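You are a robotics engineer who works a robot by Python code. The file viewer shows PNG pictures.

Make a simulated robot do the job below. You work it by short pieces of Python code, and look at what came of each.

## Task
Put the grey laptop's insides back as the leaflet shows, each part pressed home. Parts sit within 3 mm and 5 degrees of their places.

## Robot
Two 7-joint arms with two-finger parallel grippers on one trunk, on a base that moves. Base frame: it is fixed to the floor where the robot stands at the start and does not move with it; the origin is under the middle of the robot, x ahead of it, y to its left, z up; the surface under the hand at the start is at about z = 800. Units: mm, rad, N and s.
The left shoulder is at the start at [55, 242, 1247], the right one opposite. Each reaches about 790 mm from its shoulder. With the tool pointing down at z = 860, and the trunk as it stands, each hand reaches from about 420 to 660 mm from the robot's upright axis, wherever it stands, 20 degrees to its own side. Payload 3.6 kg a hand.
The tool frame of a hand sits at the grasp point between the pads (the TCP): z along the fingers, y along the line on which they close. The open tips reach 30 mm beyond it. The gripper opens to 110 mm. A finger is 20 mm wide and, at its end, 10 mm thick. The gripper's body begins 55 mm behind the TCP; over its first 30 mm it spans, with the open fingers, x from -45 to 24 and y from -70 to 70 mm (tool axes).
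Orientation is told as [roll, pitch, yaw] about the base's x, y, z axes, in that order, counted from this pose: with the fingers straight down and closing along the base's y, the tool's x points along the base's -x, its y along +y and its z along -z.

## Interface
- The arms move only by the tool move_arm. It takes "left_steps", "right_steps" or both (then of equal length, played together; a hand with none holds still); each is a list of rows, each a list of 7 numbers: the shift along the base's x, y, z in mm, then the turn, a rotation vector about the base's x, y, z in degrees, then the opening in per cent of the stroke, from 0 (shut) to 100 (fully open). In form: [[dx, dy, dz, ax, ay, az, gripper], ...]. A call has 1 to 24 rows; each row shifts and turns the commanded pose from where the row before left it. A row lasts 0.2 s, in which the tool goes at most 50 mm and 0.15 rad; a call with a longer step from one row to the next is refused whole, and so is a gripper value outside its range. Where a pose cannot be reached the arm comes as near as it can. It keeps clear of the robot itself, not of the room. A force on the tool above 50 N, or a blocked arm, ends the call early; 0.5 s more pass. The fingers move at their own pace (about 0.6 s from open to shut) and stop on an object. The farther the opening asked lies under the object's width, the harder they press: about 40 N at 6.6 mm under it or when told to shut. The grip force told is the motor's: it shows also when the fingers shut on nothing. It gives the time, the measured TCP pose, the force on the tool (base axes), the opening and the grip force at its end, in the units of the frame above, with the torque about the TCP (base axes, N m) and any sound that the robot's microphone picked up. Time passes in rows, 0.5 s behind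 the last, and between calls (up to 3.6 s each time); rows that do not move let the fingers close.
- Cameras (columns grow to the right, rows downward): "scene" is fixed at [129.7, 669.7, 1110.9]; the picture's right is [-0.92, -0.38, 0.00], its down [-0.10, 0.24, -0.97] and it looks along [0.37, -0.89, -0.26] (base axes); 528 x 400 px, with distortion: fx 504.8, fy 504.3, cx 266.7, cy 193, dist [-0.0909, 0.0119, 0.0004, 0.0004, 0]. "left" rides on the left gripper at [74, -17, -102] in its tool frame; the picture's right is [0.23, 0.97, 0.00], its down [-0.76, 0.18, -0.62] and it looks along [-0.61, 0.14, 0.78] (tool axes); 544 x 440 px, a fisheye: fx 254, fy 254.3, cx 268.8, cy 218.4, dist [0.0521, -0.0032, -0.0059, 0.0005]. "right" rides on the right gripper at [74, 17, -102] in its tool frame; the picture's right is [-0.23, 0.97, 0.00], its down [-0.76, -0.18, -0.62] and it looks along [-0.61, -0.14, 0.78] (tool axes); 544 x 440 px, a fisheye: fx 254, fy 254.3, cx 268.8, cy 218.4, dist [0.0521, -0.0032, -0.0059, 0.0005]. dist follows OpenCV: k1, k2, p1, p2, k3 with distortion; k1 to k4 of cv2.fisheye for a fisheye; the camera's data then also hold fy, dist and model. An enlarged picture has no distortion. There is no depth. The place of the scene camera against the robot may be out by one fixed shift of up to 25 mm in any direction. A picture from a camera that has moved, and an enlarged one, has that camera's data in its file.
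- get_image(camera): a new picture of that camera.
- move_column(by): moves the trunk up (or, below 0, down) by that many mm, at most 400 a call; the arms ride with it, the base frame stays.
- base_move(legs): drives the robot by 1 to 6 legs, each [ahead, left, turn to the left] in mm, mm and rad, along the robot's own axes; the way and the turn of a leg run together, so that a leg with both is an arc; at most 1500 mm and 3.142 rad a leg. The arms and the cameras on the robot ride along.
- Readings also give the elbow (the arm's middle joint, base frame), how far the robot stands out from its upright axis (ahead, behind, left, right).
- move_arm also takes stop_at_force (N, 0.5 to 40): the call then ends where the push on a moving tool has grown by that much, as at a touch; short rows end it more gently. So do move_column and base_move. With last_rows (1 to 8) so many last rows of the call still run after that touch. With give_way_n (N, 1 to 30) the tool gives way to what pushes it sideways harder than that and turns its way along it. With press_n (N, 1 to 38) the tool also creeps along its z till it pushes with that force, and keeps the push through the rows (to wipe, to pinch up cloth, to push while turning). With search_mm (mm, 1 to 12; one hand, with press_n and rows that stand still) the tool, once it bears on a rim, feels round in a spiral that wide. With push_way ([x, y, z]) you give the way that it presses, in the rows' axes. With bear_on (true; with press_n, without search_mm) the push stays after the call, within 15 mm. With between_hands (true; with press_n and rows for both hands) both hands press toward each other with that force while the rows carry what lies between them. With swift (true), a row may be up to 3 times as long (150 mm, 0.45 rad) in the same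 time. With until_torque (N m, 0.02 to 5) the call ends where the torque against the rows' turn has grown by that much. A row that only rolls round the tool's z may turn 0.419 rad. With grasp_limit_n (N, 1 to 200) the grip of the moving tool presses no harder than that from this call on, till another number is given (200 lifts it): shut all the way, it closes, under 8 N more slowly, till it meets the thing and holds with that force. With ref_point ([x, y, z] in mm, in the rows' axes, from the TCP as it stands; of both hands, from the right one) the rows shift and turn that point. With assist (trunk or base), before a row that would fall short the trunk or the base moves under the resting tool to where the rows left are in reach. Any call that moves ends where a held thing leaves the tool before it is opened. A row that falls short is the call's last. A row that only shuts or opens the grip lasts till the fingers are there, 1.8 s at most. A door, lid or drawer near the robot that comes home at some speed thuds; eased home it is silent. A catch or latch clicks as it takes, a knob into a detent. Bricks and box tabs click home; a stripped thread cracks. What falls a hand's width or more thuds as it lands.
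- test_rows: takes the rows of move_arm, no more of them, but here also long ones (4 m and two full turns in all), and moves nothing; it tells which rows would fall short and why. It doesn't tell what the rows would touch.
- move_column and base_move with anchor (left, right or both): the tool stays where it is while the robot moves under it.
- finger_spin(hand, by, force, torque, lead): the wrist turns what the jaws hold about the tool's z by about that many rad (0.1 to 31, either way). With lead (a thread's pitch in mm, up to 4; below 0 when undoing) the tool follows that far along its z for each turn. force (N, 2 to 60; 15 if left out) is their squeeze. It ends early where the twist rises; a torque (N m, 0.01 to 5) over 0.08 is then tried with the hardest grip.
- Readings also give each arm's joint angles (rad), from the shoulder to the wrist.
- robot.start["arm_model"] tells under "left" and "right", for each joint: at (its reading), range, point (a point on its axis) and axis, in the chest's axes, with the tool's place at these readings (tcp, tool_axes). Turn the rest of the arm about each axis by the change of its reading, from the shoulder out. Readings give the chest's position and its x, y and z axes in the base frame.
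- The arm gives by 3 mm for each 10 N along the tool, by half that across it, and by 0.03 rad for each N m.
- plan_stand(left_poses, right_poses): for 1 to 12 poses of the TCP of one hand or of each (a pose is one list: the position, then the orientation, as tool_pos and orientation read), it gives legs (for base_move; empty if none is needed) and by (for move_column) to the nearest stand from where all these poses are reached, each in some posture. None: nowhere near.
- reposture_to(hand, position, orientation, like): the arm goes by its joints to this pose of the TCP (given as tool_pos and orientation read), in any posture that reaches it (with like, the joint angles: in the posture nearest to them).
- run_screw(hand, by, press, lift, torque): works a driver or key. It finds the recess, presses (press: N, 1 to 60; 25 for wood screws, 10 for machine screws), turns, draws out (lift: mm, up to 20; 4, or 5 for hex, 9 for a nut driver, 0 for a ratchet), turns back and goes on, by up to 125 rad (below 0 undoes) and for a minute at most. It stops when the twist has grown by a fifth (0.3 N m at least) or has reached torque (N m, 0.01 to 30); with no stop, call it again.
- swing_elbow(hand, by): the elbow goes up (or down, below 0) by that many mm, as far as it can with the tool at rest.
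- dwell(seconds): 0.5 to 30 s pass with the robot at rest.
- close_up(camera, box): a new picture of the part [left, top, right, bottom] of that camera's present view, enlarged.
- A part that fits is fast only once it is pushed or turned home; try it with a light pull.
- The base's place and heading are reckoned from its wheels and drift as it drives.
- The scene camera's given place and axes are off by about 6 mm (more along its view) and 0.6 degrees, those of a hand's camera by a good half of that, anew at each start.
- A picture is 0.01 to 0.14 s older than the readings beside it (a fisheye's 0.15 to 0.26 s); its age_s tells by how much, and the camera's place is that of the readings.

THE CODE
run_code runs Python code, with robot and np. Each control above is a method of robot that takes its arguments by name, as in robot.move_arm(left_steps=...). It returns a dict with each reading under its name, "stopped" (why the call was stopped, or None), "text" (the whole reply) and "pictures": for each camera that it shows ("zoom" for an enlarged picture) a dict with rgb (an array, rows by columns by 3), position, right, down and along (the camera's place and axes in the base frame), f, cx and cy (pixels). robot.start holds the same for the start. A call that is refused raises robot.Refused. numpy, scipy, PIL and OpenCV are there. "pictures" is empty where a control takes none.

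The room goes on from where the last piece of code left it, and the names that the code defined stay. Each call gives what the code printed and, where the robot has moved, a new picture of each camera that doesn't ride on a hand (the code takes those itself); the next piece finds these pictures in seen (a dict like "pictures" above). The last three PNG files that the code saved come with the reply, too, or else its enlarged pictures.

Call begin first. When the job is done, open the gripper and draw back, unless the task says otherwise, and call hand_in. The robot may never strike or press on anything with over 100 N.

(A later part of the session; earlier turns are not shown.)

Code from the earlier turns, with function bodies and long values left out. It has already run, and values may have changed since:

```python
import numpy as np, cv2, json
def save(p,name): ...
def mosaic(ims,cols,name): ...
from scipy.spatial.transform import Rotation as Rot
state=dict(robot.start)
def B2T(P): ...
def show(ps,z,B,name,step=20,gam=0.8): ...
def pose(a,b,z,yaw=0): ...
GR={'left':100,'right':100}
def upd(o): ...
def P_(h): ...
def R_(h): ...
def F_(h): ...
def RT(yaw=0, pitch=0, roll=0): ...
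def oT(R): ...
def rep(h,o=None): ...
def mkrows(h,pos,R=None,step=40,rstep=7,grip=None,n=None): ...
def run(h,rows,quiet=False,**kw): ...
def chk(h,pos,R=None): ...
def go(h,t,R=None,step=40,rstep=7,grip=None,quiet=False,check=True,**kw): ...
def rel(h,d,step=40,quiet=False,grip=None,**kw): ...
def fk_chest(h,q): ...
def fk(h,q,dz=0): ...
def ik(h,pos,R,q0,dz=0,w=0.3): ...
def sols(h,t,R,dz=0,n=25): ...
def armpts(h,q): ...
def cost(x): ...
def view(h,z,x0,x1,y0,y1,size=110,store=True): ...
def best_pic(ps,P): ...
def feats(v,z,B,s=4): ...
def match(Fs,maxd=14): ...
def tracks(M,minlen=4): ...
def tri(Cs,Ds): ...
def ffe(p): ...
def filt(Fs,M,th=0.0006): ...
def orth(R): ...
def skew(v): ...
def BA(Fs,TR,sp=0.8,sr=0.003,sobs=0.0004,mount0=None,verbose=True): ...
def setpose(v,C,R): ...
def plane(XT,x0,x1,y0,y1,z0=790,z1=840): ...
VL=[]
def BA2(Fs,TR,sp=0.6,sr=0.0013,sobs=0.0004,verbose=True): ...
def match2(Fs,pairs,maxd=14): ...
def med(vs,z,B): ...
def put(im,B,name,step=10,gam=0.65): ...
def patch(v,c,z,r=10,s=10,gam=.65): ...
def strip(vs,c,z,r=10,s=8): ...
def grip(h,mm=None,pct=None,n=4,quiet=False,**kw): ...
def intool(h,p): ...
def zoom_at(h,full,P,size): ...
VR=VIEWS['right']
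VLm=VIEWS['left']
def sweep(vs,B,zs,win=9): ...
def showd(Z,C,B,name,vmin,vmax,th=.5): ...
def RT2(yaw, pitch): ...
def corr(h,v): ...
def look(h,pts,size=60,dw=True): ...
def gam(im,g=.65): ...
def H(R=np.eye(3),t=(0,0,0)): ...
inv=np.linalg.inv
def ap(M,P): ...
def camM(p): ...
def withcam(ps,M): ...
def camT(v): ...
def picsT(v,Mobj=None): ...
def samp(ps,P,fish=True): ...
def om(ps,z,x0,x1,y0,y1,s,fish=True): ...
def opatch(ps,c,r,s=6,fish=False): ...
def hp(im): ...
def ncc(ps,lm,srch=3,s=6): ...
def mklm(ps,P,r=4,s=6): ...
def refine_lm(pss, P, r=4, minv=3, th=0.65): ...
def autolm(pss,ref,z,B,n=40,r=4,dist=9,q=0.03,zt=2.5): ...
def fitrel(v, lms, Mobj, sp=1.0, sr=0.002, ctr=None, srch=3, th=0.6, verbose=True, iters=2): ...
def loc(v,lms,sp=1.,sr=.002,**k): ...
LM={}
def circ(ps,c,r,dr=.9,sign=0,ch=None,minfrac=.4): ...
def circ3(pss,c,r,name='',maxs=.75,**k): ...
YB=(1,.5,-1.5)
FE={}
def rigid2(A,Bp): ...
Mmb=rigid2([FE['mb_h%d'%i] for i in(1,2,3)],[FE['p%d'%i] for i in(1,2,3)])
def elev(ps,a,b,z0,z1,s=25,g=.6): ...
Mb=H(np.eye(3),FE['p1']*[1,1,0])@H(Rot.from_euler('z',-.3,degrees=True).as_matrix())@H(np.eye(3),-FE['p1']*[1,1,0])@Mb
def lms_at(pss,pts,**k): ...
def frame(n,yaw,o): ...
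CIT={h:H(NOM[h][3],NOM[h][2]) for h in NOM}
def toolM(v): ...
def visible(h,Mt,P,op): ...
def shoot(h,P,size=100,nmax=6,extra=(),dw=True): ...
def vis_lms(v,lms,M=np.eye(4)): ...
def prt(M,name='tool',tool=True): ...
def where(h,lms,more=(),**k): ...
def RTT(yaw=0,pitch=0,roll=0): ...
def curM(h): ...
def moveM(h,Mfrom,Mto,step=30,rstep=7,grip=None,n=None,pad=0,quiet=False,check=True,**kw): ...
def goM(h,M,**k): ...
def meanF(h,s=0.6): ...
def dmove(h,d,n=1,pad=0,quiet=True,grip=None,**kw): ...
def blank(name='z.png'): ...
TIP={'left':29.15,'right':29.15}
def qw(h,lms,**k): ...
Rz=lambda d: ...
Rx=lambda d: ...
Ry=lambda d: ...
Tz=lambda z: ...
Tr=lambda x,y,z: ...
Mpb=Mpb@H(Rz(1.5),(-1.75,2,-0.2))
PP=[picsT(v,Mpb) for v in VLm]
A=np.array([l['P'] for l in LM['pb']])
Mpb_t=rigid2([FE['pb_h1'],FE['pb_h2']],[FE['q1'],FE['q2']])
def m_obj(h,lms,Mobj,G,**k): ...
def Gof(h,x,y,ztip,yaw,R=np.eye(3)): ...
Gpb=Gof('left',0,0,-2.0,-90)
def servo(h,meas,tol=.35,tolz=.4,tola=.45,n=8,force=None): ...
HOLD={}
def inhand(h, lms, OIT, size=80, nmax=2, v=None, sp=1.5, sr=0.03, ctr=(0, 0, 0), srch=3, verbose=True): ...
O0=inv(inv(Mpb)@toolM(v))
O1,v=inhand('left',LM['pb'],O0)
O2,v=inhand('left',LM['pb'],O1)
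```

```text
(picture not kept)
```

```python
def hidden(v,P,Mo,box,z=0):
    # landmarks P (map) hidden behind the held part's rectangle box (object frame)
    c=ap(inv(Mo),camT(v)[:3,3]); q=ap(inv(Mo),P); s=(z-c[2])/(q[:,2]-c[2]); w=c+(q-c)*s[:,None]
    return (w[:,0]>box[0]-4)&(w[:,0]<box[1]+4)&(w[:,1]>box[2]-4)&(w[:,1]<box[3]+4)
def m_place(h,lms,Mt,ref,box,z=0,nmax=5,track=True,ex=None,ctr=(0,0,0),size=100):
    def f():
        Mo=curM(h)@HOLD[h]; c=ap(curM(h),CIT[h][:3,3]); fake={'M':H(np.eye(3),c)}
        P=np.array([l['P'] for l in ref]); hid=hidden(fake,P,Mo,box,z); rl=[l for l,k in zip(ref,hid) if not k]
        exs=[list(ap(Mo,e[:3]))+[e[3]] for e in (ex or [(0,0,0,85)])]
        v=shoot(h,[l['P'] for l in rl],nmax=nmax,extra=exs,size=size)
        ok=loc(v,vis_lms(v,rl),verbose=False); n=(v['last'][1]<.25).sum() if ok else 0
        if n<3: print('  WEAK localisation',n)
        if track:
            O,_=inhand(h,lms,HOLD[h],v=v,verbose=False,sp=.7,sr=.01,ctr=ctr)
            if O is not None: HOLD[h]=O
            else: print('  part not seen')
        v['obj']=toolM(v)@HOLD[h]
        return toolM(v),Mt@inv(HOLD[h]),v
    return f
HOLD['left']=O2
go('left',[525,215,890],RT(-90))
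goM('left',Tz(45)@Mpb_t@inv(O2))
goM('left',Tz(18)@Mpb_t@inv(O2),step=10)
PBB=(-17,17,-18,38)
v=servo('left',m_place('left',LM['pb'],Tz(12)@Mpb_t,LM['shell'],PBB),tol=.5,tolz=.7)
prt(v['obj'],'part',False); print(len(v['last'][0]))
save(v['ps'][0],'a.png'); save(v['ps'][1],'b.png'); blank()
```

```text
left T=[525.  215.8 888.7] o=[ -0.06  -0.34 -90.21] F=[-0.6 -0.1  0. ] M=[-0.02  0.03 -0.01] open=33.9 gf=12.1 [left joints allow a turn about the tool's z of: [2.967, -3.316]]
left T=[498.4   0.7 886.3] o=[  0.29   0.34 -89.58] F=[ 0.  -0.5  0.1] M=[-0.03 -0.02 -0.03] open=33.9 gf=11.9 [left joints allow a turn about the tool's z of: [3.491, -3.316]]
left T=[500.3  -1.5 860.4] o=[  0.23   0.52 -89.75] F=[-0.7 -0.2 -0.2] M=[-0.01 -0.   -0.03] open=33.9 gf=11.9 [left joints allow a turn about the tool's z of: [3.316, -2.967]]
  err [-0.94  1.9  -7.23] [ 0.15  0.09 -0.02] F [-0.2  0.   0.1]
  err [-0.37 -0.06  0.3 ] [ 0.08  0.07 -0.07] F [0.4 0.  0.2]
  part [500.59   0.41 825.6 ] [-0.08 -0.07  0.6 ]
7
at 213 s; pictures: scene, a.png, b.png, z.png
```

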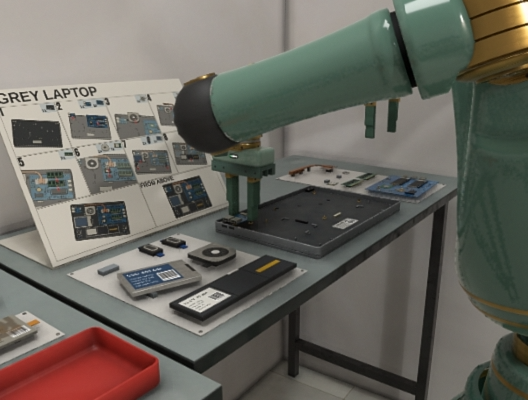

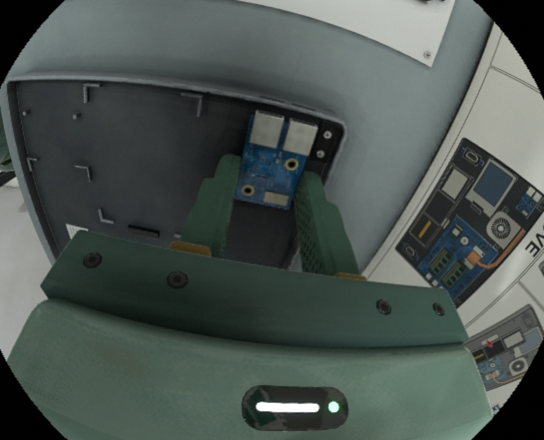

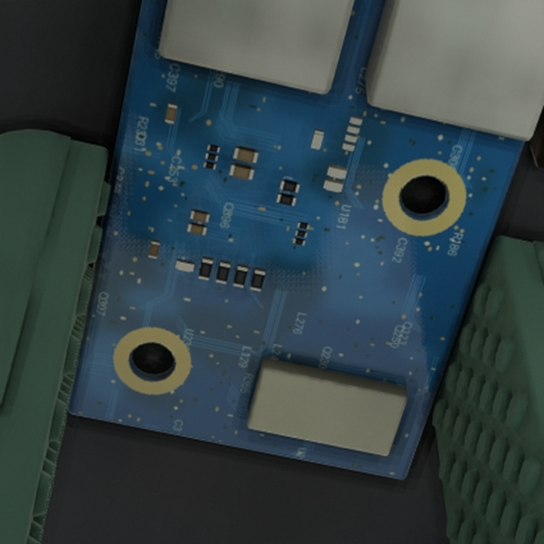

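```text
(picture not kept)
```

```python
v=servo('left',m_place('left',LM['pb'],Tz(5.5)@Mpb_t,LM['shell'],PBB),tol=.35,tolz=.6,force=3)
def ease(h,dz,f=3,st=.7,grip=None):
    n=int(np.ceil(abs(dz)/st)); return dmove(h,[0,0,-dz],n=n,quiet=False,stop_at_force=f,grip=grip)
if v is not None:
    ease('left',6.5,3)
mp=m_place('left',LM['pb'],Mpb_t,LM['shell'],PBB); Mc,Mw,v=mp(); prt(v['obj'],'part',False); prt(Mpb_t,'goal',False); print(meanF('left')); prt(HOLD['left'],'in tool',False)
save(v['ps'][0],'a.png'); save(v['ps'][1],'b.png'); blank()
```

```text
err [-0.32  0.1  -6.26] [ 0.11  0.06 -0.04] F [-0.3 -0.2 -0.4]
  err [-1.06  0.3   0.8 ] [ 0.32 -0.18 -0.07] F [-0.6  0.6 -0.1]
  err [-0.28  0.18  0.5 ] [ 0.21 -0.21 -0.06] F [ 0.  -0.1  0.1]
left T=[499.6   0.4 842. ] o=[  0.29   0.29 -89.64] F=[ 0.6 -0.   1.9] M=[-0.01 -0.   -0.02] open=33.9 gf=11.9 [left joints allow a turn about the tool's z of: [3.142, -2.967]]
  part [499.8   0.3 814.6] [-0.29 -0.11  0.57]
  goal [500.2    0.39 813.9 ] [0.   0.   0.53]
[ 1.94143086 -1.1344806   1.4       ]
  in tool [ 0.18 -0.43 27.1 ] [179.45  -0.22  89.75]
at 220 s; pictures: scene, a.png, b.png, z.png
```

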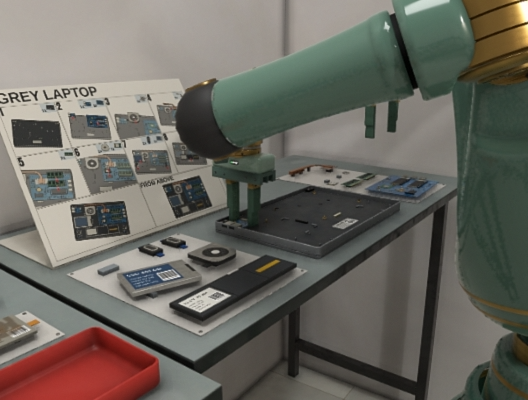

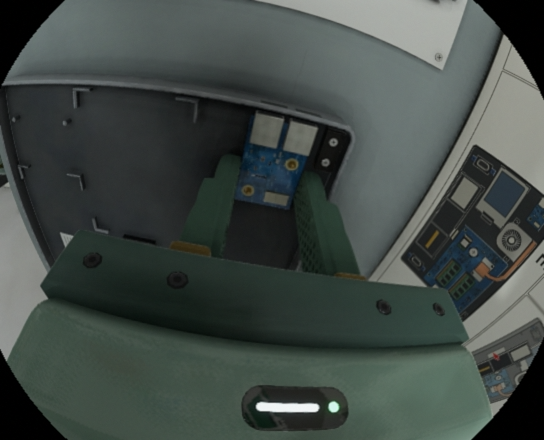

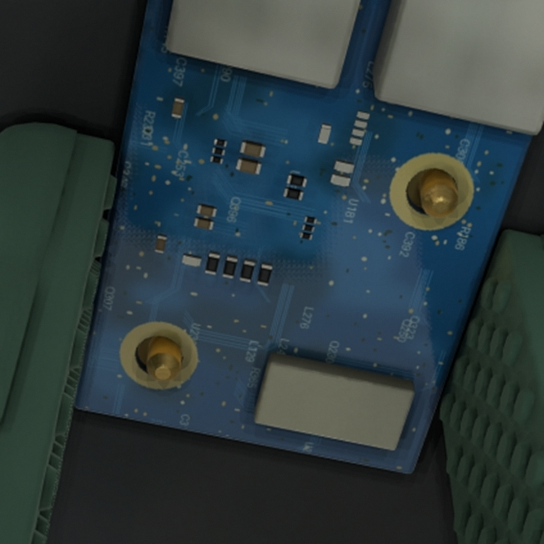

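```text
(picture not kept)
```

```python
dmove('left',[0.4,-0.2,0])
o=ease('left',4,7,st=.5); print(o['text'][-500:])
Mc,Mw,v=mp(); prt(v['obj'],'part',False); print(meanF('left')); prt(HOLD['left'],'in tool',False); prt(Mc)
save(v['ps'][1],'b.png')
```

```text
left T=[500.8  -0.2 840.7] o=[  0.17   0.29 -89.69] F=[-0.3 -0.1  2.5] M=[-0.03 -0.01  0.01] open=33.9 gf=11.9 STOP:stopped in row 8 (left hand): the force on the tool changed by as much as was asked; the commanded pose now lies on the row's line, as far along as the tool got [left joints allow a turn about the tool's z of: [3.142, -2.967]] [stopped in row 8 (left hand): the force on the tool changed by as much as was asked; the commanded pose now lies on the row's line, as far along as the tool got]
-629.3, 1153.3]
left joints allow a turn about the tool's z of: [3.142, -2.967]
trunk travel left (down, up): [-263.0, 500.0]
robot x, y, heading: [-49.3, -68.4, -0.25]
stands out: [586.0, 314.0, 387.0, 589.0]
chest position: [16.0, -85.7, 1148.8]
chest axes: [[0.9518, -0.246, -0.1833], [0.2503, 0.9682, 0.0001], [0.1775, -0.046, 0.9831]]
stopped in row 8 (left hand): the force on the tool changed by as much as was asked; the commanded pose now lies on the row's line, as far along as the tool got
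  part [500.26   0.51 814.44] [-0.06 -0.35  0.53]
[ 1.0146445  -2.37010475  1.2       ]
  in tool [ 0.1  -0.44 26.69] [179.66   0.02  89.8 ]
  tool [500.55   0.28 841.13] [  0.33   0.28 -89.67]
at 224 s; pictures: scene, b.png
```

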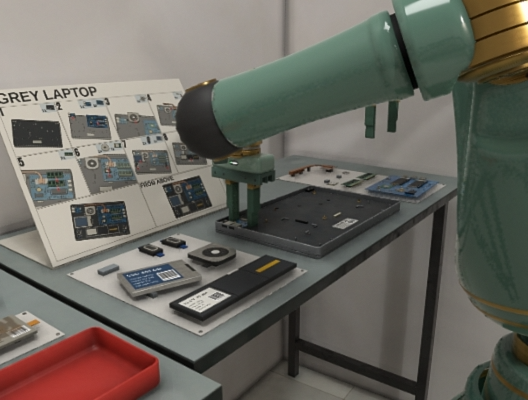

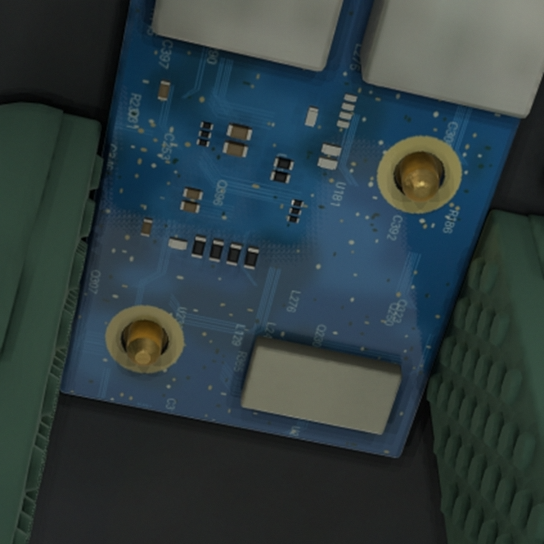

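```python
def short(o):
    t=o['text']; L=[l for l in t.split('\n') if any(k in l.lower() for k in('sound','click','heard','thud','crack','stopp','snap','press','went'))]; 
    if L: print('   >>',' | '.join(L))
_known=set(robot.start.keys())
def rep(h,o=None):
    s=f"{h} T={np.round(B2T(P_(h)),1)} o={np.round(oT(R_(h)),1)} F={np.round(B2T(F_(h)),1)} open={state[h+'_opening']} gf={state[h+'_grasp_force']}"
    if o is not None:
        if o['stopped']: s+=' STOP:'+str(o['stopped'])[:110]
    print(s)
LOG=[]
def upd(o):
    for k,v in o.items():
        if k not in('pictures',): state[k]=v
    for k in o:
        if k not in _known and 'joints allow' not in k and 'mean force' not in k and not k.startswith('stopped in row'):
            print('   ## ',k,':',o[k]); LOG.append((o.get('time_s'),k,o[k]))
    return o
def objpose(h,lms,Mguess,ref,name='part',size=80,nmax=4,no=2,ctr=(0,0,0),sp=1.,sr=.02,srch=3):
    P=ap(Mguess,[l['P'] for l in lms]); v=shoot(h,P,size=size,nmax=no)
    v2=shoot(h,[l['P'] for l in ref],nmax=nmax,dw=False); v['ps']+=v2['ps'][1:]; corr(h,v)
    loc(v,vis_lms(v,ref)); M=fitrel(v,vis_lms(v,lms,Mguess),Mguess,sp,sr,ctr=ctr,srch=srch)
    if M is not None: prt(M,name,False)
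    return M,v
grip('left',39,n=4)
dmove('left',[0,0,25],n=4,quiet=False)
cover=lambda lms,x0,x1,y0,y1:[l for l in lms if not(x0<l['P'][0]<x1 and y0<l['P'][1]<y1)]
LM['shell']=cover(LM['shell'],480,520,-20,40)
Mpb1,v=objpose('left',LM['pb'],Tz(.4)@Mpb_t,LM['shell'])
save(v['ps'][1],'b.png')
```

```text
left T=[500.7   0.2 840.8] o=[  0.1   0.2 -89.6] F=[0.1 0.2 0.3] open=38.7 gf=0.2
left T=[500.2   1.5 864.2] o=[  0.2   0.2 -89.6] F=[-1.  -0.3  0.3] open=38.7 gf=0.1
  fit n=7/8 med=0.06 dx= [0.18 0.48 0.24] drot(deg) [0.08 0.02 0.03]
  fit n=16/18 med=0.09 dx= [0.09 0.18 0.32] drot(deg) [ 0.19 -0.1  -0.08]
  part [500.29   0.57 814.62] [ 0.19 -0.1   0.45]
at 227 s; pictures: scene, b.png
```

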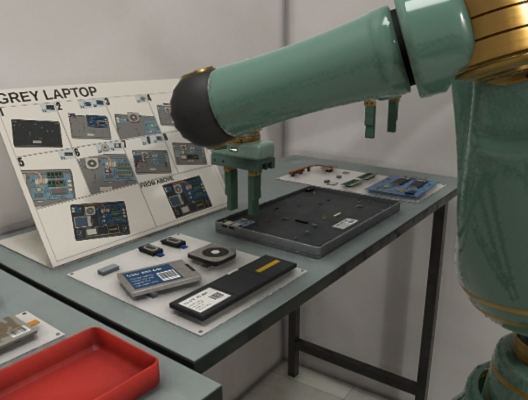

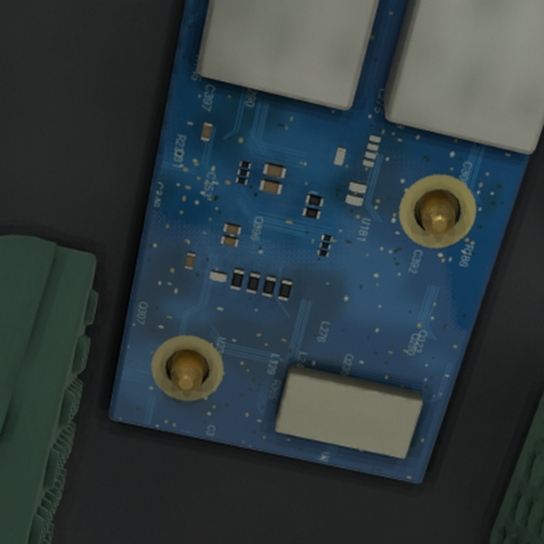

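```python
def m_abs(h,ref,Mw,nmax=4):
    def f():
        v=shoot(h,[l['P'] for l in ref],nmax=nmax); ok=loc(v,vis_lms(v,ref),verbose=False)
        if not ok or (v['last'][1]<.25).sum()<3: print('  WEAK localisation')
        return toolM(v),Mw,v
    return f
def tipM(h,x,y,z,yaw): return H(RTT(yaw),(x,y,z+TIP[h]))
def press(h,f,n=8,**k):
    o=upd(robot.move_arm(**{h+'_steps':[[0,0,0,0,0,0,GR[h]]]*n},press_n=f,**k)); rep(h,o); return o
grip('left',pct=0,n=5,quiet=True)
v=servo('left',m_abs('left',LM['shell'],tipM('left',496,6.5,820,-90)),tol=.7,tolz=1)
ease('left',8,2,st=1)
v=where('left',LM['shell'],nmax=4)
for f in (8,14):
    o=press('left',f); print(o['text'][-300:])
    v=where('left',LM['shell'],nmax=4)
blank()
```

```text
err [ -3.77   5.82 -16.11] [-0.47  0.23 -0.41] F [0.1 0.3 0.3]
  err [-0.52  0.61 -0.05] [-0.55  0.28 -0.44] F [-0.1  0.3 -0.1]
  err [-0.27  0.02  0.21] [0.15 0.08 0.08] F [-0.1 -0.1 -0.4]
left T=[496.2   7.  844.5] o=[  0.   -0.1 -90.2] F=[0.5 1.2 0.1] open=0.1 gf=0.1 STOP:stopped in row 8 (left hand): the force on the tool changed by as much as was asked; the commanded pose now li
  fit n=6/7 med=0.05 dx= [-0.55 -0.66  1.35] drot(deg) [-0.1   0.14  0.03]
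  tool [496.1    6.15 843.9 ] [  0.1   -0.13 -90.06]
left T=[496.4   7.3 844. ] o=[  0.2  -0.1 -90.1] F=[1.8 1.6 7. ] open=0.1 gf=0.0
n about the tool's z of: [3.142, -2.967]
trunk travel left (down, up): [-263.0, 500.0]
robot x, y, heading: [-49.3, -68.4, -0.25]
stands out: [581.0, 314.0, 396.0, 589.0]
chest position: [15.9, -85.7, 1148.9]
chest axes: [[0.9518, -0.246, -0.1832], [0.2503, 0.9682, 0.0002], [0.1773, -0.046, 0.9831]]
  fit n=7/8 med=0.07 dx= [0.46 0.69 0.48] drot(deg) [-0.04  0.11 -0.04]
  tool [496.19   6.33 843.53] [  0.36  -0.12 -90.06]
left T=[495.4   6.3 843.9] o=[  0.3  -0.1 -90. ] F=[ 0.3  1.1 13.2] open=0.1 gf=0.0
 about the tool's z of: [3.142, -2.967]
trunk travel left (down, up): [-263.0, 500.0]
robot x, y, heading: [-49.2, -68.4, -0.25]
stands out: [581.0, 314.0, 395.0, 589.0]
chest position: [14.2, -85.6, 1149.0]
chest axes: [[0.9519, -0.246, -0.1826], [0.2503, 0.9682, 0.0002], [0.1767, -0.0459, 0.9832]]
  fit n=6/8 med=0.06 dx= [ 0.26 -0.37 -0.09] drot(deg) [-0.04  0.16 -0.03]
  tool [496.21   6.16 843.39] [  0.38  -0.03 -90.01]
at 240 s; pictures: scene, z.png
```

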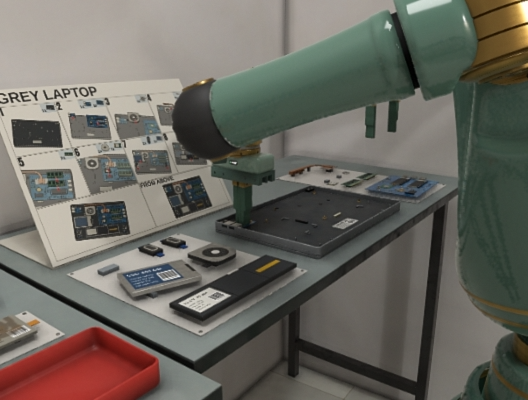

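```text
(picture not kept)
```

```python
o=press('left',22); print(o['text'])
v=where('left',LM['shell'],nmax=4)
dmove('left',[0,0,25],n=5,quiet=False); grip('left',39,quiet=True)
Mpb1,v=objpose('left',LM['pb'],Tz(.4)@Mpb_t,LM['shell'])
save(v['ps'][1],'b.png')
```

```text
left T=[495.4   6.2 843.9] o=[  0.3  -0.1 -90.1] F=[-2.7  1.5 22.7] open=0.1 gf=0.0
time_s: 241.8
left_tool_pos: [480.8, -119.7, 843.9]
left_orientation: [0.005, -0.002, -1.829]
left_wrist_force: [-2.2, 2.1, 22.7]
left_mean force: [-1.9, 1.38, 21.25]
left_ft_torque: [0.13, 0.07, -0.03]
left_opening: 0.1
left_grasp_force: 0.0
left_joint angles: [1.372, 0.365, -1.381, 1.489, 1.834, -1.929, 0.138]
left_elbow: [386.4, 154.7, 1041.4]
right_tool_pos: [306.2, -516.9, 962.2]
right_orientation: [0.002, -0.004, -0.255]
right_wrist_force: [-0.3, -0.5, 0.0]
right_mean force: [-0.17, 0.0, -0.18]
right_ft_torque: [0.02, 0.01, 0.03]
right_opening: 109.8
right_grasp_force: 0.1
right_joint angles: [1.808, 1.197, -1.616, 1.951, 2.201, -1.904, 1.367]
right_elbow: [39.4, -629.3, 1153.3]
left joints allow a turn about the tool's z of: [3.142, -2.967]
trunk travel left (down, up): [-263.0, 500.0]
robot x, y, heading: [-49.3, -68.4, -0.25]
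stands out: [581.0, 314.0, 395.0, 589.0]
chest position: [14.2, -83.8, 1149.7]
chest axes: [[0.9521, -0.246, -0.1817], [0.2503, 0.9682, 0.0003], [0.1758, -0.0457, 0.9834]]
  fit n=6/8 med=0.06 dx= [ 0.31 -0.36 -0.03] drot(deg) [-0.04  0.16 -0.03]
  tool [496.23   6.13 843.35] [  0.37  -0.05 -90.03]
left T=[495.    7.  858.7] o=[  0.1  -0.1 -90. ] F=[-0.3  0.4 -0.4] open=0.1 gf=0.0
  fit n=5/7 med=0.04 dx= [-0.59  0.51  0.25] drot(deg) [-0.02  0.11 -0.02]
  fit n=16/17 med=0.09 dx= [0.03 0.19 0.14] drot(deg) [ 0.48  0.12 -0.07]
  part [500.22   0.57 814.44] [0.48 0.12 0.46]
at 245 s; pictures: scene, b.png
```

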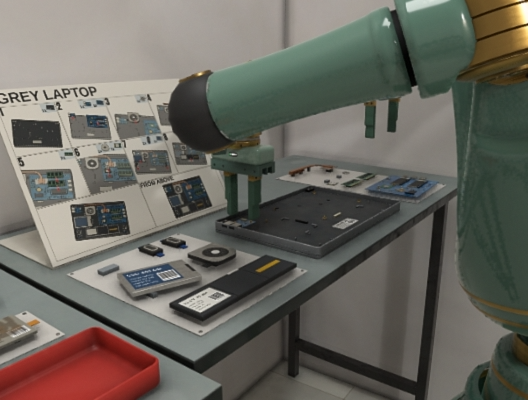

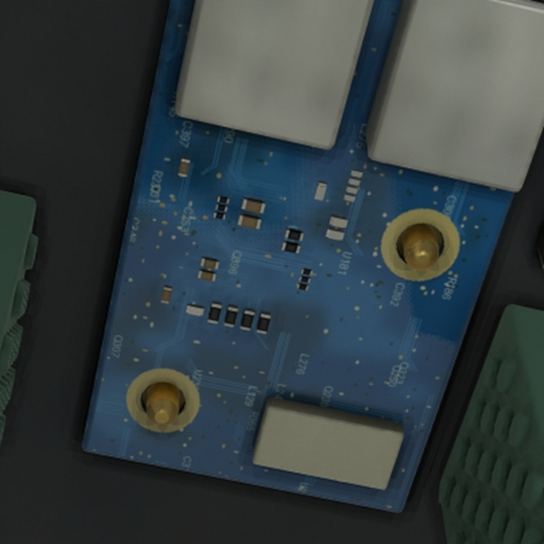

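```python
Mg=Mpb1.copy(); Mg[:3,:3]=Rz(.5)
v=servo('left',m_abs('left',LM['shell'],Mg@Gof('left',0,0,6,-90)),tol=.6,tolz=1)
v=servo('left',m_abs('left',LM['shell'],Mg@Gof('left',0,0,-1.9,-90)),tol=.5,tolz=.4,force=3)
grip('left',pct=0,n=6,grasp_limit_n=15)
print(meanF('left'))
for i in range(3):
    dmove('left',[0,0,.6]); f=meanF('left'); print(np.round(f,2))
    if f[2]<-2: break
M_,v=objpose('left',LM['pb'],Mpb1,LM['shell'],no=1); prt(toolM(v))
save(v['ps'][1],'b.png')
```

```text
err [ 4.29 -5.57 -8.26] [0.05 0.07 0.53] F [-0.   0.   0.6]
  err [ 0.23 -0.19 -0.26] [0.08 0.06 0.54] F [0.2 0.1 0.3]
  err [-0.3  -0.14 -0.73] [0.07 0.01 0.03] F [0.  0.  0.1]
  err [-0.14 -0.82 -8.11] [0.1  0.04 0.03] F [ 0.  -0.   0.1]
  err [ 0.12  0.65 -0.21] [0.18 0.04 0.01] F [-0.1  0.  -0. ]
  err [-0.61  0.97  0.26] [-0.27 -0.3   0.05] F [-0.3  0.3 -0.2]
  err [ 0.28  0.02 -0.35] [ 0.05 -0.03  0.03] F [ 0.2 -0.1  0.2]
left T=[499.4   1.  842.8] o=[  0.3   0.  -89.5] F=[ 3.2 -0.8  0.2] open=33.4 gf=12.1
[ 2.00385605 -0.03257175  0.22      ]
[ 2.54 -0.55 -0.06]
[ 3.05 -0.4  -0.05]
[-0.19  0.14  0.09]
   ##  heard : pop
  fit n=7/7 med=0.12 dx= [-1.1  -0.52  1.22] drot(deg) [0.04 0.09 0.17]
  fit n=10/12 med=0.09 dx= [-0.67  0.23  0.54] drot(deg) [-0.67  0.41 -0.8 ]
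  part [499.55   0.79 814.98] [-0.2   0.53 -0.34]
  tool [501.38   0.06 843.61] [  0.13   0.19 -89.71]
at 260 s; pictures: scene, b.png
```

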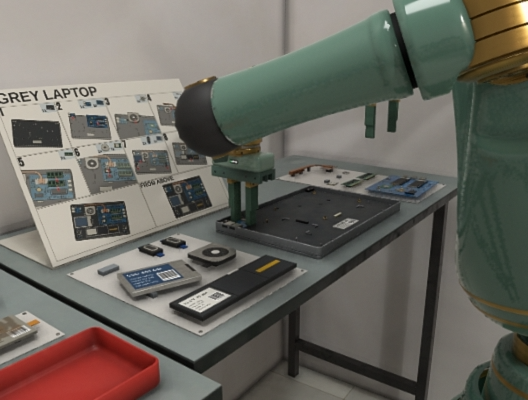

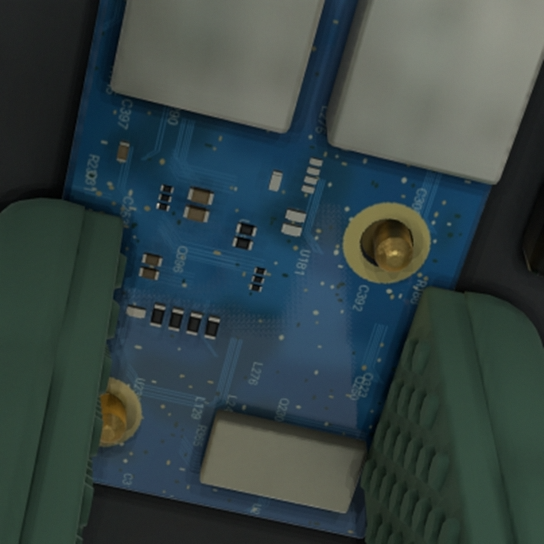

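```python
print(meanF('left'),state['left_opening'],state['left_grasp_force'])
grip('left',39,n=4)
dmove('left',[0,0,20],n=4,quiet=False)
M_,v=objpose('left',LM['pb'],Mpb1,LM['shell'])
save(v['ps'][1],'b.png')
```

```text
[-2.26454071 -0.07717118 -1.37      ] 24.3 12.0
left T=[499.6   0.8 843.8] o=[ -0.1   0.1 -89.6] F=[-0.2 -1.   0.4] open=39.3 gf=0.0
left T=[499.8   0.7 863.9] o=[ -0.1   0.1 -89.6] F=[0.3 0.1 0. ] open=39.3 gf=0.0
  fit n=7/8 med=0.08 dx= [-1.87 -0.53  0.76] drot(deg) [-0.08  0.05  0.22]
  fit n=16/17 med=0.08 dx= [-0.45  0.09  0.2 ] drot(deg) [-0.24 -0.36 -0.23]
  part [499.77   0.65 814.64] [ 0.23 -0.23  0.23]
at 265 s; pictures: scene, b.png
```

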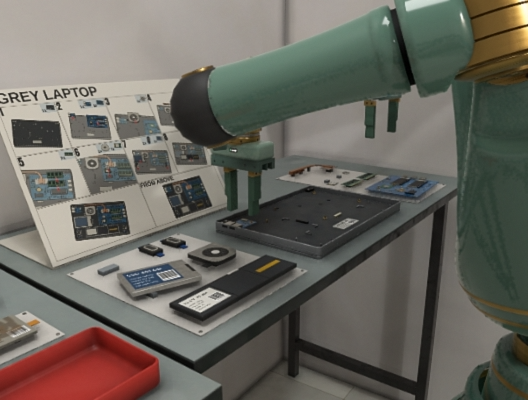

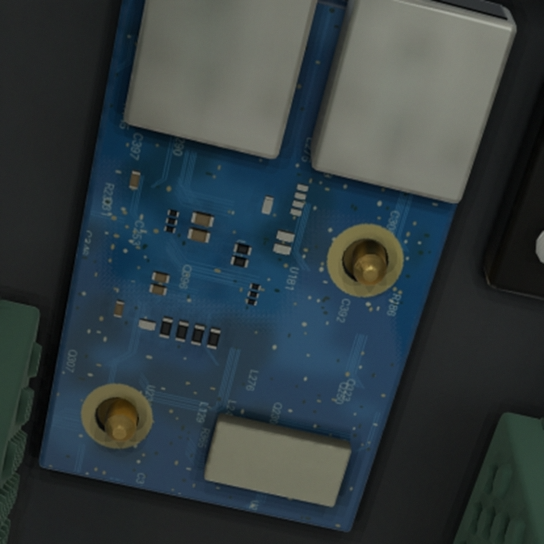

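```python
grip('left',pct=0,n=5,quiet=True)
v=servo('left',m_abs('left',LM['shell'],tipM('left',496,6.5,819,-90)),tol=.7,tolz=1)
ease('left',8,2,st=1)
for f in (4,8,14):
    o=press('left',f); print(meanF('left'))
dmove('left',[0,0,25],n=5,quiet=False); grip('left',39,quiet=True)
M_,v=objpose('left',LM['pb'],Mpb1,LM['shell'])
save(v['ps'][1],'b.png')
```

```text
err [ -5.73   5.73 -16.18] [ 0.13  0.02 -0.24] F [ 0.1  0.2 -0. ]
  err [0.35 0.55 0.35] [ 0.09  0.02 -0.28] F [-0.1 -0.   0. ]
   ##  heard : snap
left T=[494.4   6.7 843.2] o=[  0.1  -0.1 -89.5] F=[1.3 0.3 1.9] open=0.1 gf=31.7 STOP:stopped in row 6 (left hand): the force on the tool changed by as much as was asked; the commanded pose now li
left T=[494.4   6.6 843.2] o=[ -0.1   0.  -89.5] F=[-0.8  1.1  4.7] open=0.1 gf=31.4
[-0.92021741  0.70971819  4.32      ]
left T=[494.3   6.6 843.2] o=[  0.1  -0.1 -89.5] F=[ 0.3 -0.1  8.3] open=0.1 gf=30.8
[ 0.28068653 -0.36057603  8.47      ]
left T=[494.2   6.5 843.1] o=[  0.    0.1 -89.5] F=[ 0.4  0.3 12.4] open=0.1 gf=30.9
[-0.10514542  0.28256759 12.04      ]
left T=[493.9   5.2 863.5] o=[ -0.1   0.1 -89.5] F=[-0.8  0.3  0.4] open=0.1 gf=30.7
  fit n=6/8 med=0.06 dx= [-1.02  0.46 -0.56] drot(deg) [0.08 0.1  0.18]
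  fit n=16/17 med=0.09 dx= [-0.1   0.08  0.24] drot(deg) [-0.06 -0.07 -0.25]
  part [500.12   0.65 814.68] [0.41 0.05 0.21]
at 283 s; pictures: scene, b.png
```

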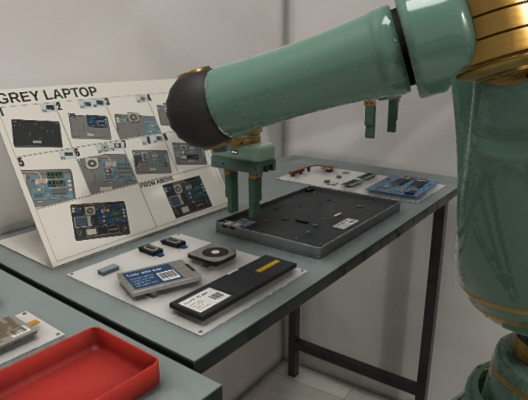

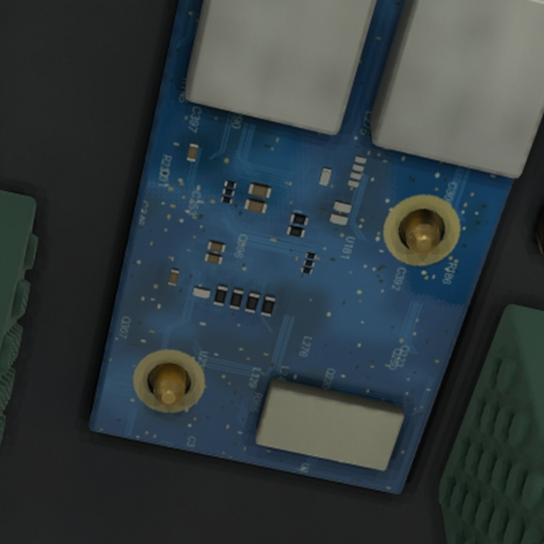

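```python
def tomap(lms,M): return [dict(l,P=ap(M,l['P'])) for l in lms]
Mpb1=H(Rz(.35),(500.2,.6,814.55)); LM['pb_in']=tomap(LM['pb'],Mpb1)
go('left',[490,10,920],RT(-90),grip=100,quiet=True); go('left',[450,200,950],RT(-45),quiet=True)
Mmb0=inv(Mb)@Tz(811.15); PB=[picsT(v,Mmb0) for v in VR+VL[:2]]
LM['mbo']=autolm(PB,PB[6],0,(394,512,-276,-114),n=110,dist=8,zt=1.3,q=.02); print(len(LM['mbo']))
Mmb_t=Mmb@Mmb0; Mmb_t[2,3]=814.6; prt(Mmb_t,'target',False)
go('right',[440,-300,920],RT(45),grip=0,quiet=True); go('right',[420,-190,900],RT(90),quiet=True)
v=servo('right',m_abs('right',LM['shell'],tipM('right',420,-190,814.5,90)),tol=1.5,tolz=.6)
for i in range(7):
    dmove('right',[0,0,-0.8]); f=meanF('right',0.8); v=qw('right',LM['shell'],nmax=4,dw=False); prt(toolM(v)); print(i,np.round(f,2))
    if f[2]>2.5: break
dmove('right',[0,0,40],n=3); blank()
```

```text
85
  target [ -0.61  -2.08 814.6 ] [0.  0.  0.3]
  err [ -1.12   2.28 -57.13] [ 0.22 -0.   -0.  ] F [0.  0.1 0.3]
  err [ 1.61 -0.26  1.18] [ 0.3  -0.07  0.05] F [-0.   0.5  0.3]
  err [-0.63 -0.76 -0.7 ] [ 0.26 -0.01  0.05] F [-0.2 -0.3  0.2]
  err [0.06 0.65 0.11] [-0.21 -0.04  0.07] F [ 0.1 -0.1 -0.2]
  tool [ 419.55 -190.21  842.6 ] [ 0.07 -0.18 89.93]
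0 [-0.07  0.18 -0.09]
  tool [ 419.11 -189.9   841.53] [ 0.1  -0.16 89.94]
1 [0.05 0.18 0.26]
  tool [ 419.6  -189.84  841.03] [ 0.1  -0.15 89.94]
2 [-0.03  0.14 -0.34]
  tool [ 419.43 -190.43  840.88] [ 0.06 -0.15 89.91]
3 [-0.47 -0.44  1.21]
  tool [ 419.45 -190.41  840.87] [ 0.07 -0.12 89.91]
4 [-1.37 -0.88  3.97]
at 301 s; pictures: scene, z.png
```

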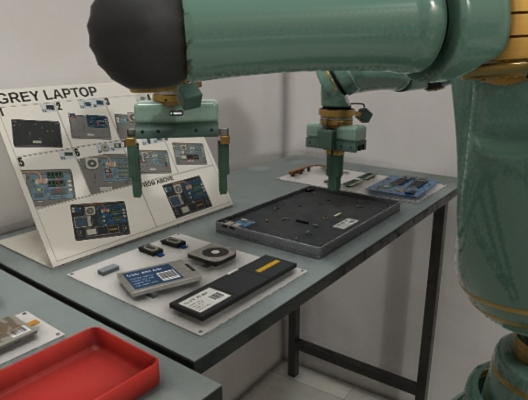

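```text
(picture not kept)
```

```python
TIP['right']=29.25
Gmb=Gof('right',463.7,-201,-1.0,90,Ry(1.5)); prt(Mmb0@Gmb)
go('right',[420,-300,900],RT(90),grip=100,quiet=True)
goM('right',Tz(50)@Mmb0@Gmb); print(B2T(state['right_elbow']))
v=servo('right',m_obj('right',LM['mbo'],Mmb0,Tz(10)@Gmb,nmax=3,size=100),tol=.6,tolz=.8)
v=servo('right',m_obj('right',LM['mbo'],Mmb0,Tz(2.5)@Gmb,nmax=3,size=100),tol=.6,tolz=.6,force=2)
def fingers(v,size=70):
    h=v['h']; Mt=toolM(v); fc=picsT(v)[0]; op=v['open']
    return [gam(zoom_at(h,fc,ap(Mt,[3,s*op/2,28.]),size)['rgb']) for s in(-1,1)]
mosaic([gam(v['ps'][0]['rgb'])]+fingers(v),3,'a.png')
```

```text
tool [ 390.97 -460.26  839.39] [ 1.5  0.  92.7]
right T=[ 391.8 -460.1  887.6] o=[ 1.6  0.2 92.5] F=[-0.   0.8  0.8] open=109.6 gf=0.1
[ 153.94209106 -617.13622694 1116.4       ]
  err [ -1.25   1.4  -38.5 ] [ 0.16 -0.17  0.28] F [-0.6  0.3 -0.1]
  err [-0.88 -0.64 -0.1 ] [ 0.34 -0.08  0.31] F [ 0.1 -0.3 -0.2]
  err [-0.19  0.05 -0.06] [-0.23 -0.15 -0.03] F [-0.   0.3  0.2]
  err [-0.27 -0.03 -7.51] [-0.25 -0.15 -0.04] F [-0.  -0.1 -0.1]
  err [-0.11  0.14 -0.02] [-0.15 -0.05 -0.05] F [0.1 0.5 0.1]
at 310 s; pictures: scene, a.png
```

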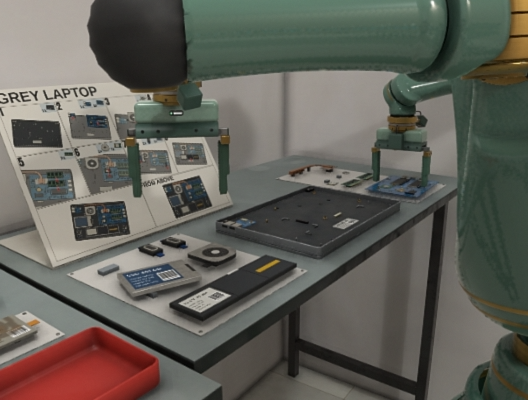

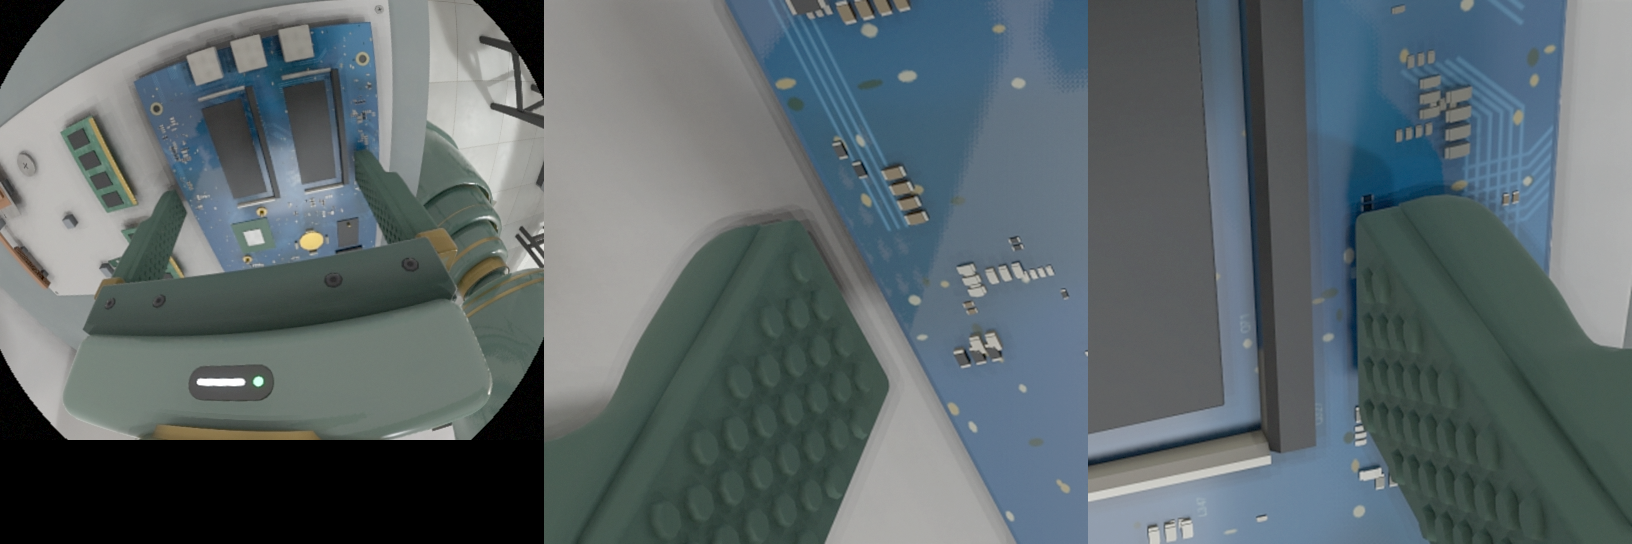

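```python
v=servo('right',m_obj('right',LM['mbo'],Mmb0,Tz(0.05)@Gmb,nmax=3,size=100),tol=.7,tolz=.3,force=2)
assert v is not None
f0=meanF('right',1.5)
O0=inv(inv(Mmb0)@toolM(v)); CM=(455,-200,0)
def pO(O,c=CM,name='in tool'): print(' ',name,np.round(ap(O,c),2),np.round(np.degrees(Rot.from_matrix(O[:3,:3]).as_euler('xyz')),2))
pO(O0)
grip('right',pct=0,n=6,grasp_limit_n=28); print(meanF('right'))
O1,v=inhand('right',LM['mbo'],O0,size=110,nmax=3,ctr=CM,verbose=False); pO(O1)
dmove('right',[0,0,5],n=4,quiet=False)
print(meanF('right',2)-f0)
O2,v=inhand('right',LM['mbo'],O1,size=110,nmax=3,ctr=CM,verbose=False); pO(O2)
upd(robot.dwell(seconds=4))
O3,v=inhand('right',LM['mbo'],O2,size=110,nmax=3,ctr=CM,verbose=False); pO(O3); rep('right')
mosaic([gam(v['ps'][0]['rgb'])]+fingers(v),3,'a.png')
```

```text
err [-0.12  0.15 -2.47] [-0.15 -0.04 -0.04] F [ 0.1 -0.1  0. ]
  err [ 0.85  0.59 -0.38] [-0.2  -0.09 -0.03] F [ 0.1 -0.1 -0.1]
  err [0.31 0.47 0.61] [ 0.21  0.2  -0.03] F [-0.1 -0.   0.8]
  err [ 0.48 -0.29  0.05] [ 0.18  0.24 -0.03] F [ 0.3 -0.  -0. ]
  in tool [-0.79  8.37 28.43] [-179.8     1.27  -89.97]
right T=[ 391.7 -459.1  838.7] o=[ 1.4  0.2 92.9] F=[0.1 0.3 0. ] open=104.0 gf=24.2
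[-0.18363149  0.14825476  0.3       ]
  in tool [-0.9   9.02 28.07] [-179.83    1.35  -89.99]
right T=[ 389.5 -459.4  843.6] o=[ 1.4  0.2 92.8] F=[-0.4 -0.4 -0.9] open=104.0 gf=24.0
[ 0.08609882  0.10529479 -1.37      ]
  in tool [-0.86  9.02 28.02] [-179.76    1.31  -89.99]
  in tool [-0.86  9.02 28.02] [-179.76    1.32  -89.99]
right T=[ 389.5 -459.5  843.2] o=[ 1.4  0.2 92.9] F=[ 0.4 -0.3 -0.7] open=104.0 gf=24.4
at 326 s; pictures: scene, a.png
```

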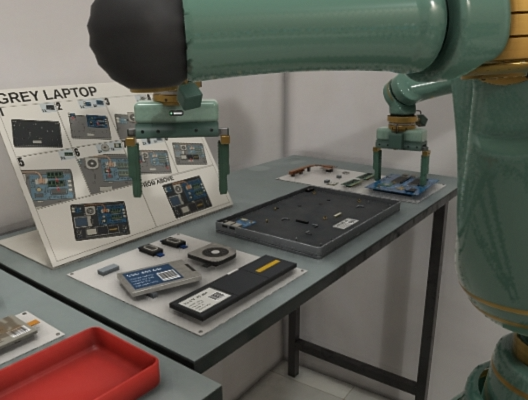

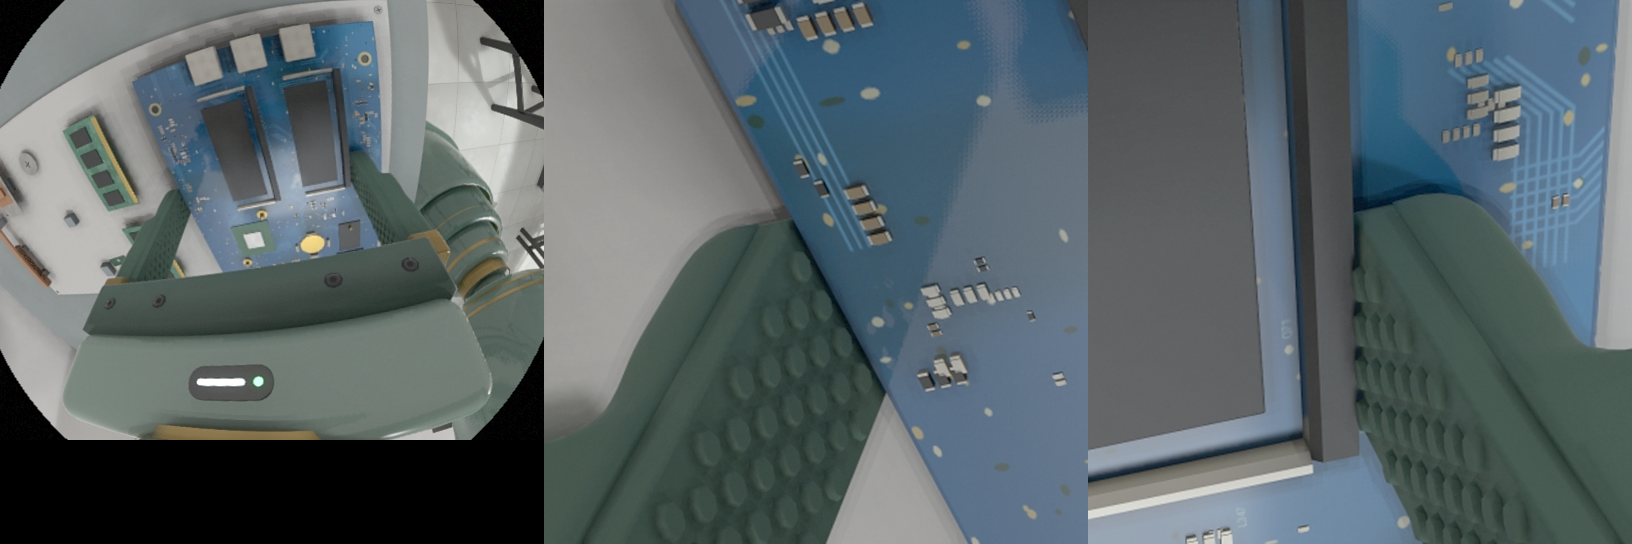

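```python
HOLD['right']=O3
dmove('right',[0,0,24],n=6)
goM('right',Tz(24)@Mmb_t@inv(O3),step=14)
MBB=(390,516,-284,-111); EXM=[(500,-245,0,110),(400,-240,0,110)]
v=servo('right',m_place('right',LM['mbo'],Tz(12)@Mmb_t,LM['shell'],MBB,ex=EXM,ctr=CM),tol=.5,tolz=.7,tola=.3)
pO(v['obj'],CM,'part'); pO(Mmb_t,CM,'goal'); pO(HOLD['right']); print(np.round(v['last'][0]),np.round(v['last'][1],2))
save(v['ps'][0],'a.png'); save(v['ps'][1],'b.png'); blank()
```

```text
right T=[ 467.  -198.5  865.8] o=[ 1.3  0.2 90.6] F=[-0.1 -0.9 -1.2] open=104.0 gf=23.9
  err [ -2.62  -0.38 -11.25] [-0.25 -0.06 -0.04] F [-0.2 -0.2 -1.5]
  err [ 0.84  1.11 -0.24] [-0.07  0.01  0.38] F [-0.  -0.2 -1.1]
  err [ 0.26  0.31 -0.31] [-0.13 -0.   -0.12] F [ 0.1  0.4 -1.5]
  part [ 455.17 -199.97  826.91] [ 0.13 -0.    0.42]
  goal [ 455.43 -199.69  814.6 ] [0.  0.  0.3]
  in tool [-0.86  9.02 28.03] [-179.76    1.34  -89.96]
[[ 319. -225.  815.]
 [ 530. -264.  818.]
 [ 530. -276.  818.]
 [ 375. -262.  817.]
 [ 327. -262.  817.]] [0.03 0.01 0.02 0.02 0.04]
at 335 s; pictures: scene, a.png, b.png, z.png
```

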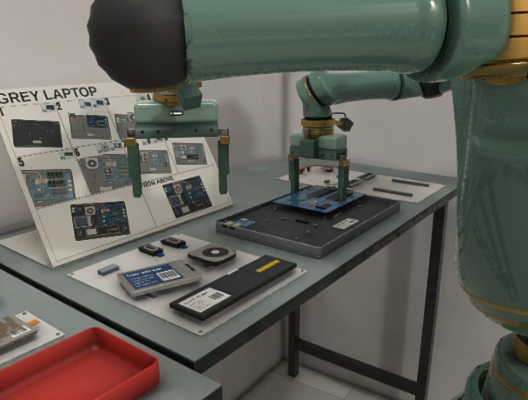

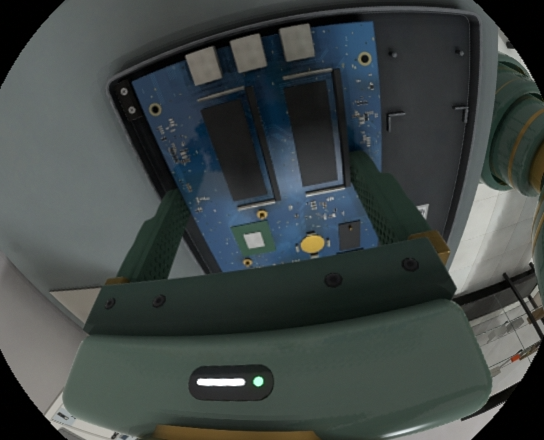

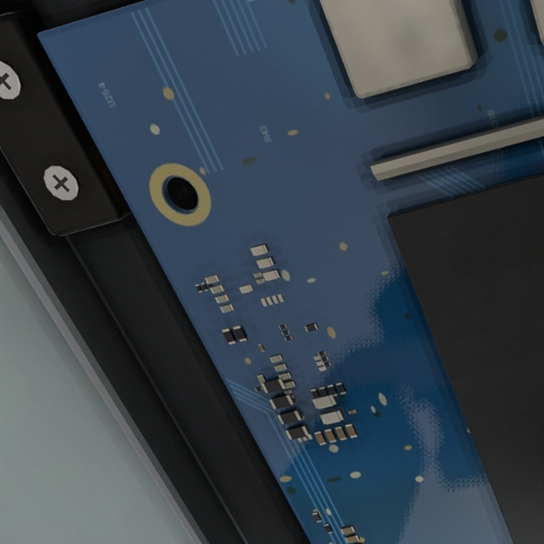

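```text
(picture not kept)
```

```python
v=servo('right',m_place('right',LM['mbo'],Tz(5.5)@Mmb_t,LM['shell'],MBB,ex=EXM,ctr=CM),tol=.35,tolz=.6,tola=.3,force=3)
assert v is not None
ease('right',6.5,3,st=.5)
mp=m_place('right',LM['mbo'],Mmb_t,LM['shell'],MBB,ex=EXM,ctr=CM); Mc,Mw,v=mp(); pO(v['obj'],CM,'part'); print(meanF('right')); pO(HOLD['right'])
mosaic([gam(v['ps'][i]['rgb']) for i in (1,2)],2,'a.png')
```

```text
err [ 0.23  0.33 -6.81] [-0.11 -0.03 -0.11] F [ 0.1  0.3 -1.2]
  err [ 0.8  -0.46 -0.47] [-0.29  0.08 -0.12] F [-0.  -0.1 -1.8]
  err [-0.36  0.35  0.52] [-0.3   0.04 -0.12] F [ 0.3  0.1 -1.2]
  err [ 0.52 -0.07 -0.34] [ 0.26 -0.06  0.23] F [-0.  -0.3 -1.2]
  err [-0.05 -0.13 -0.39] [ 0.21 -0.04  0.21] F [-0.2  0.1 -1. ]
right T=[ 463.7 -198.2  845.3] o=[ 1.6  0.4 90.5] F=[-0.2 -1.3 -1.4] open=103.9 gf=24.0 STOP:stopped in row 7 (right hand): the force on the tool changed by as much as was asked; the commanded pose now l
  part [ 455.14 -199.16  818.4 ] [0.1  0.13 0.27]
[ 0.20061815 -0.56767275 -0.69      ]
  in tool [-0.89  9.07 28.  ] [-179.52    1.39  -89.97]
at 343 s; pictures: scene, a.png
```

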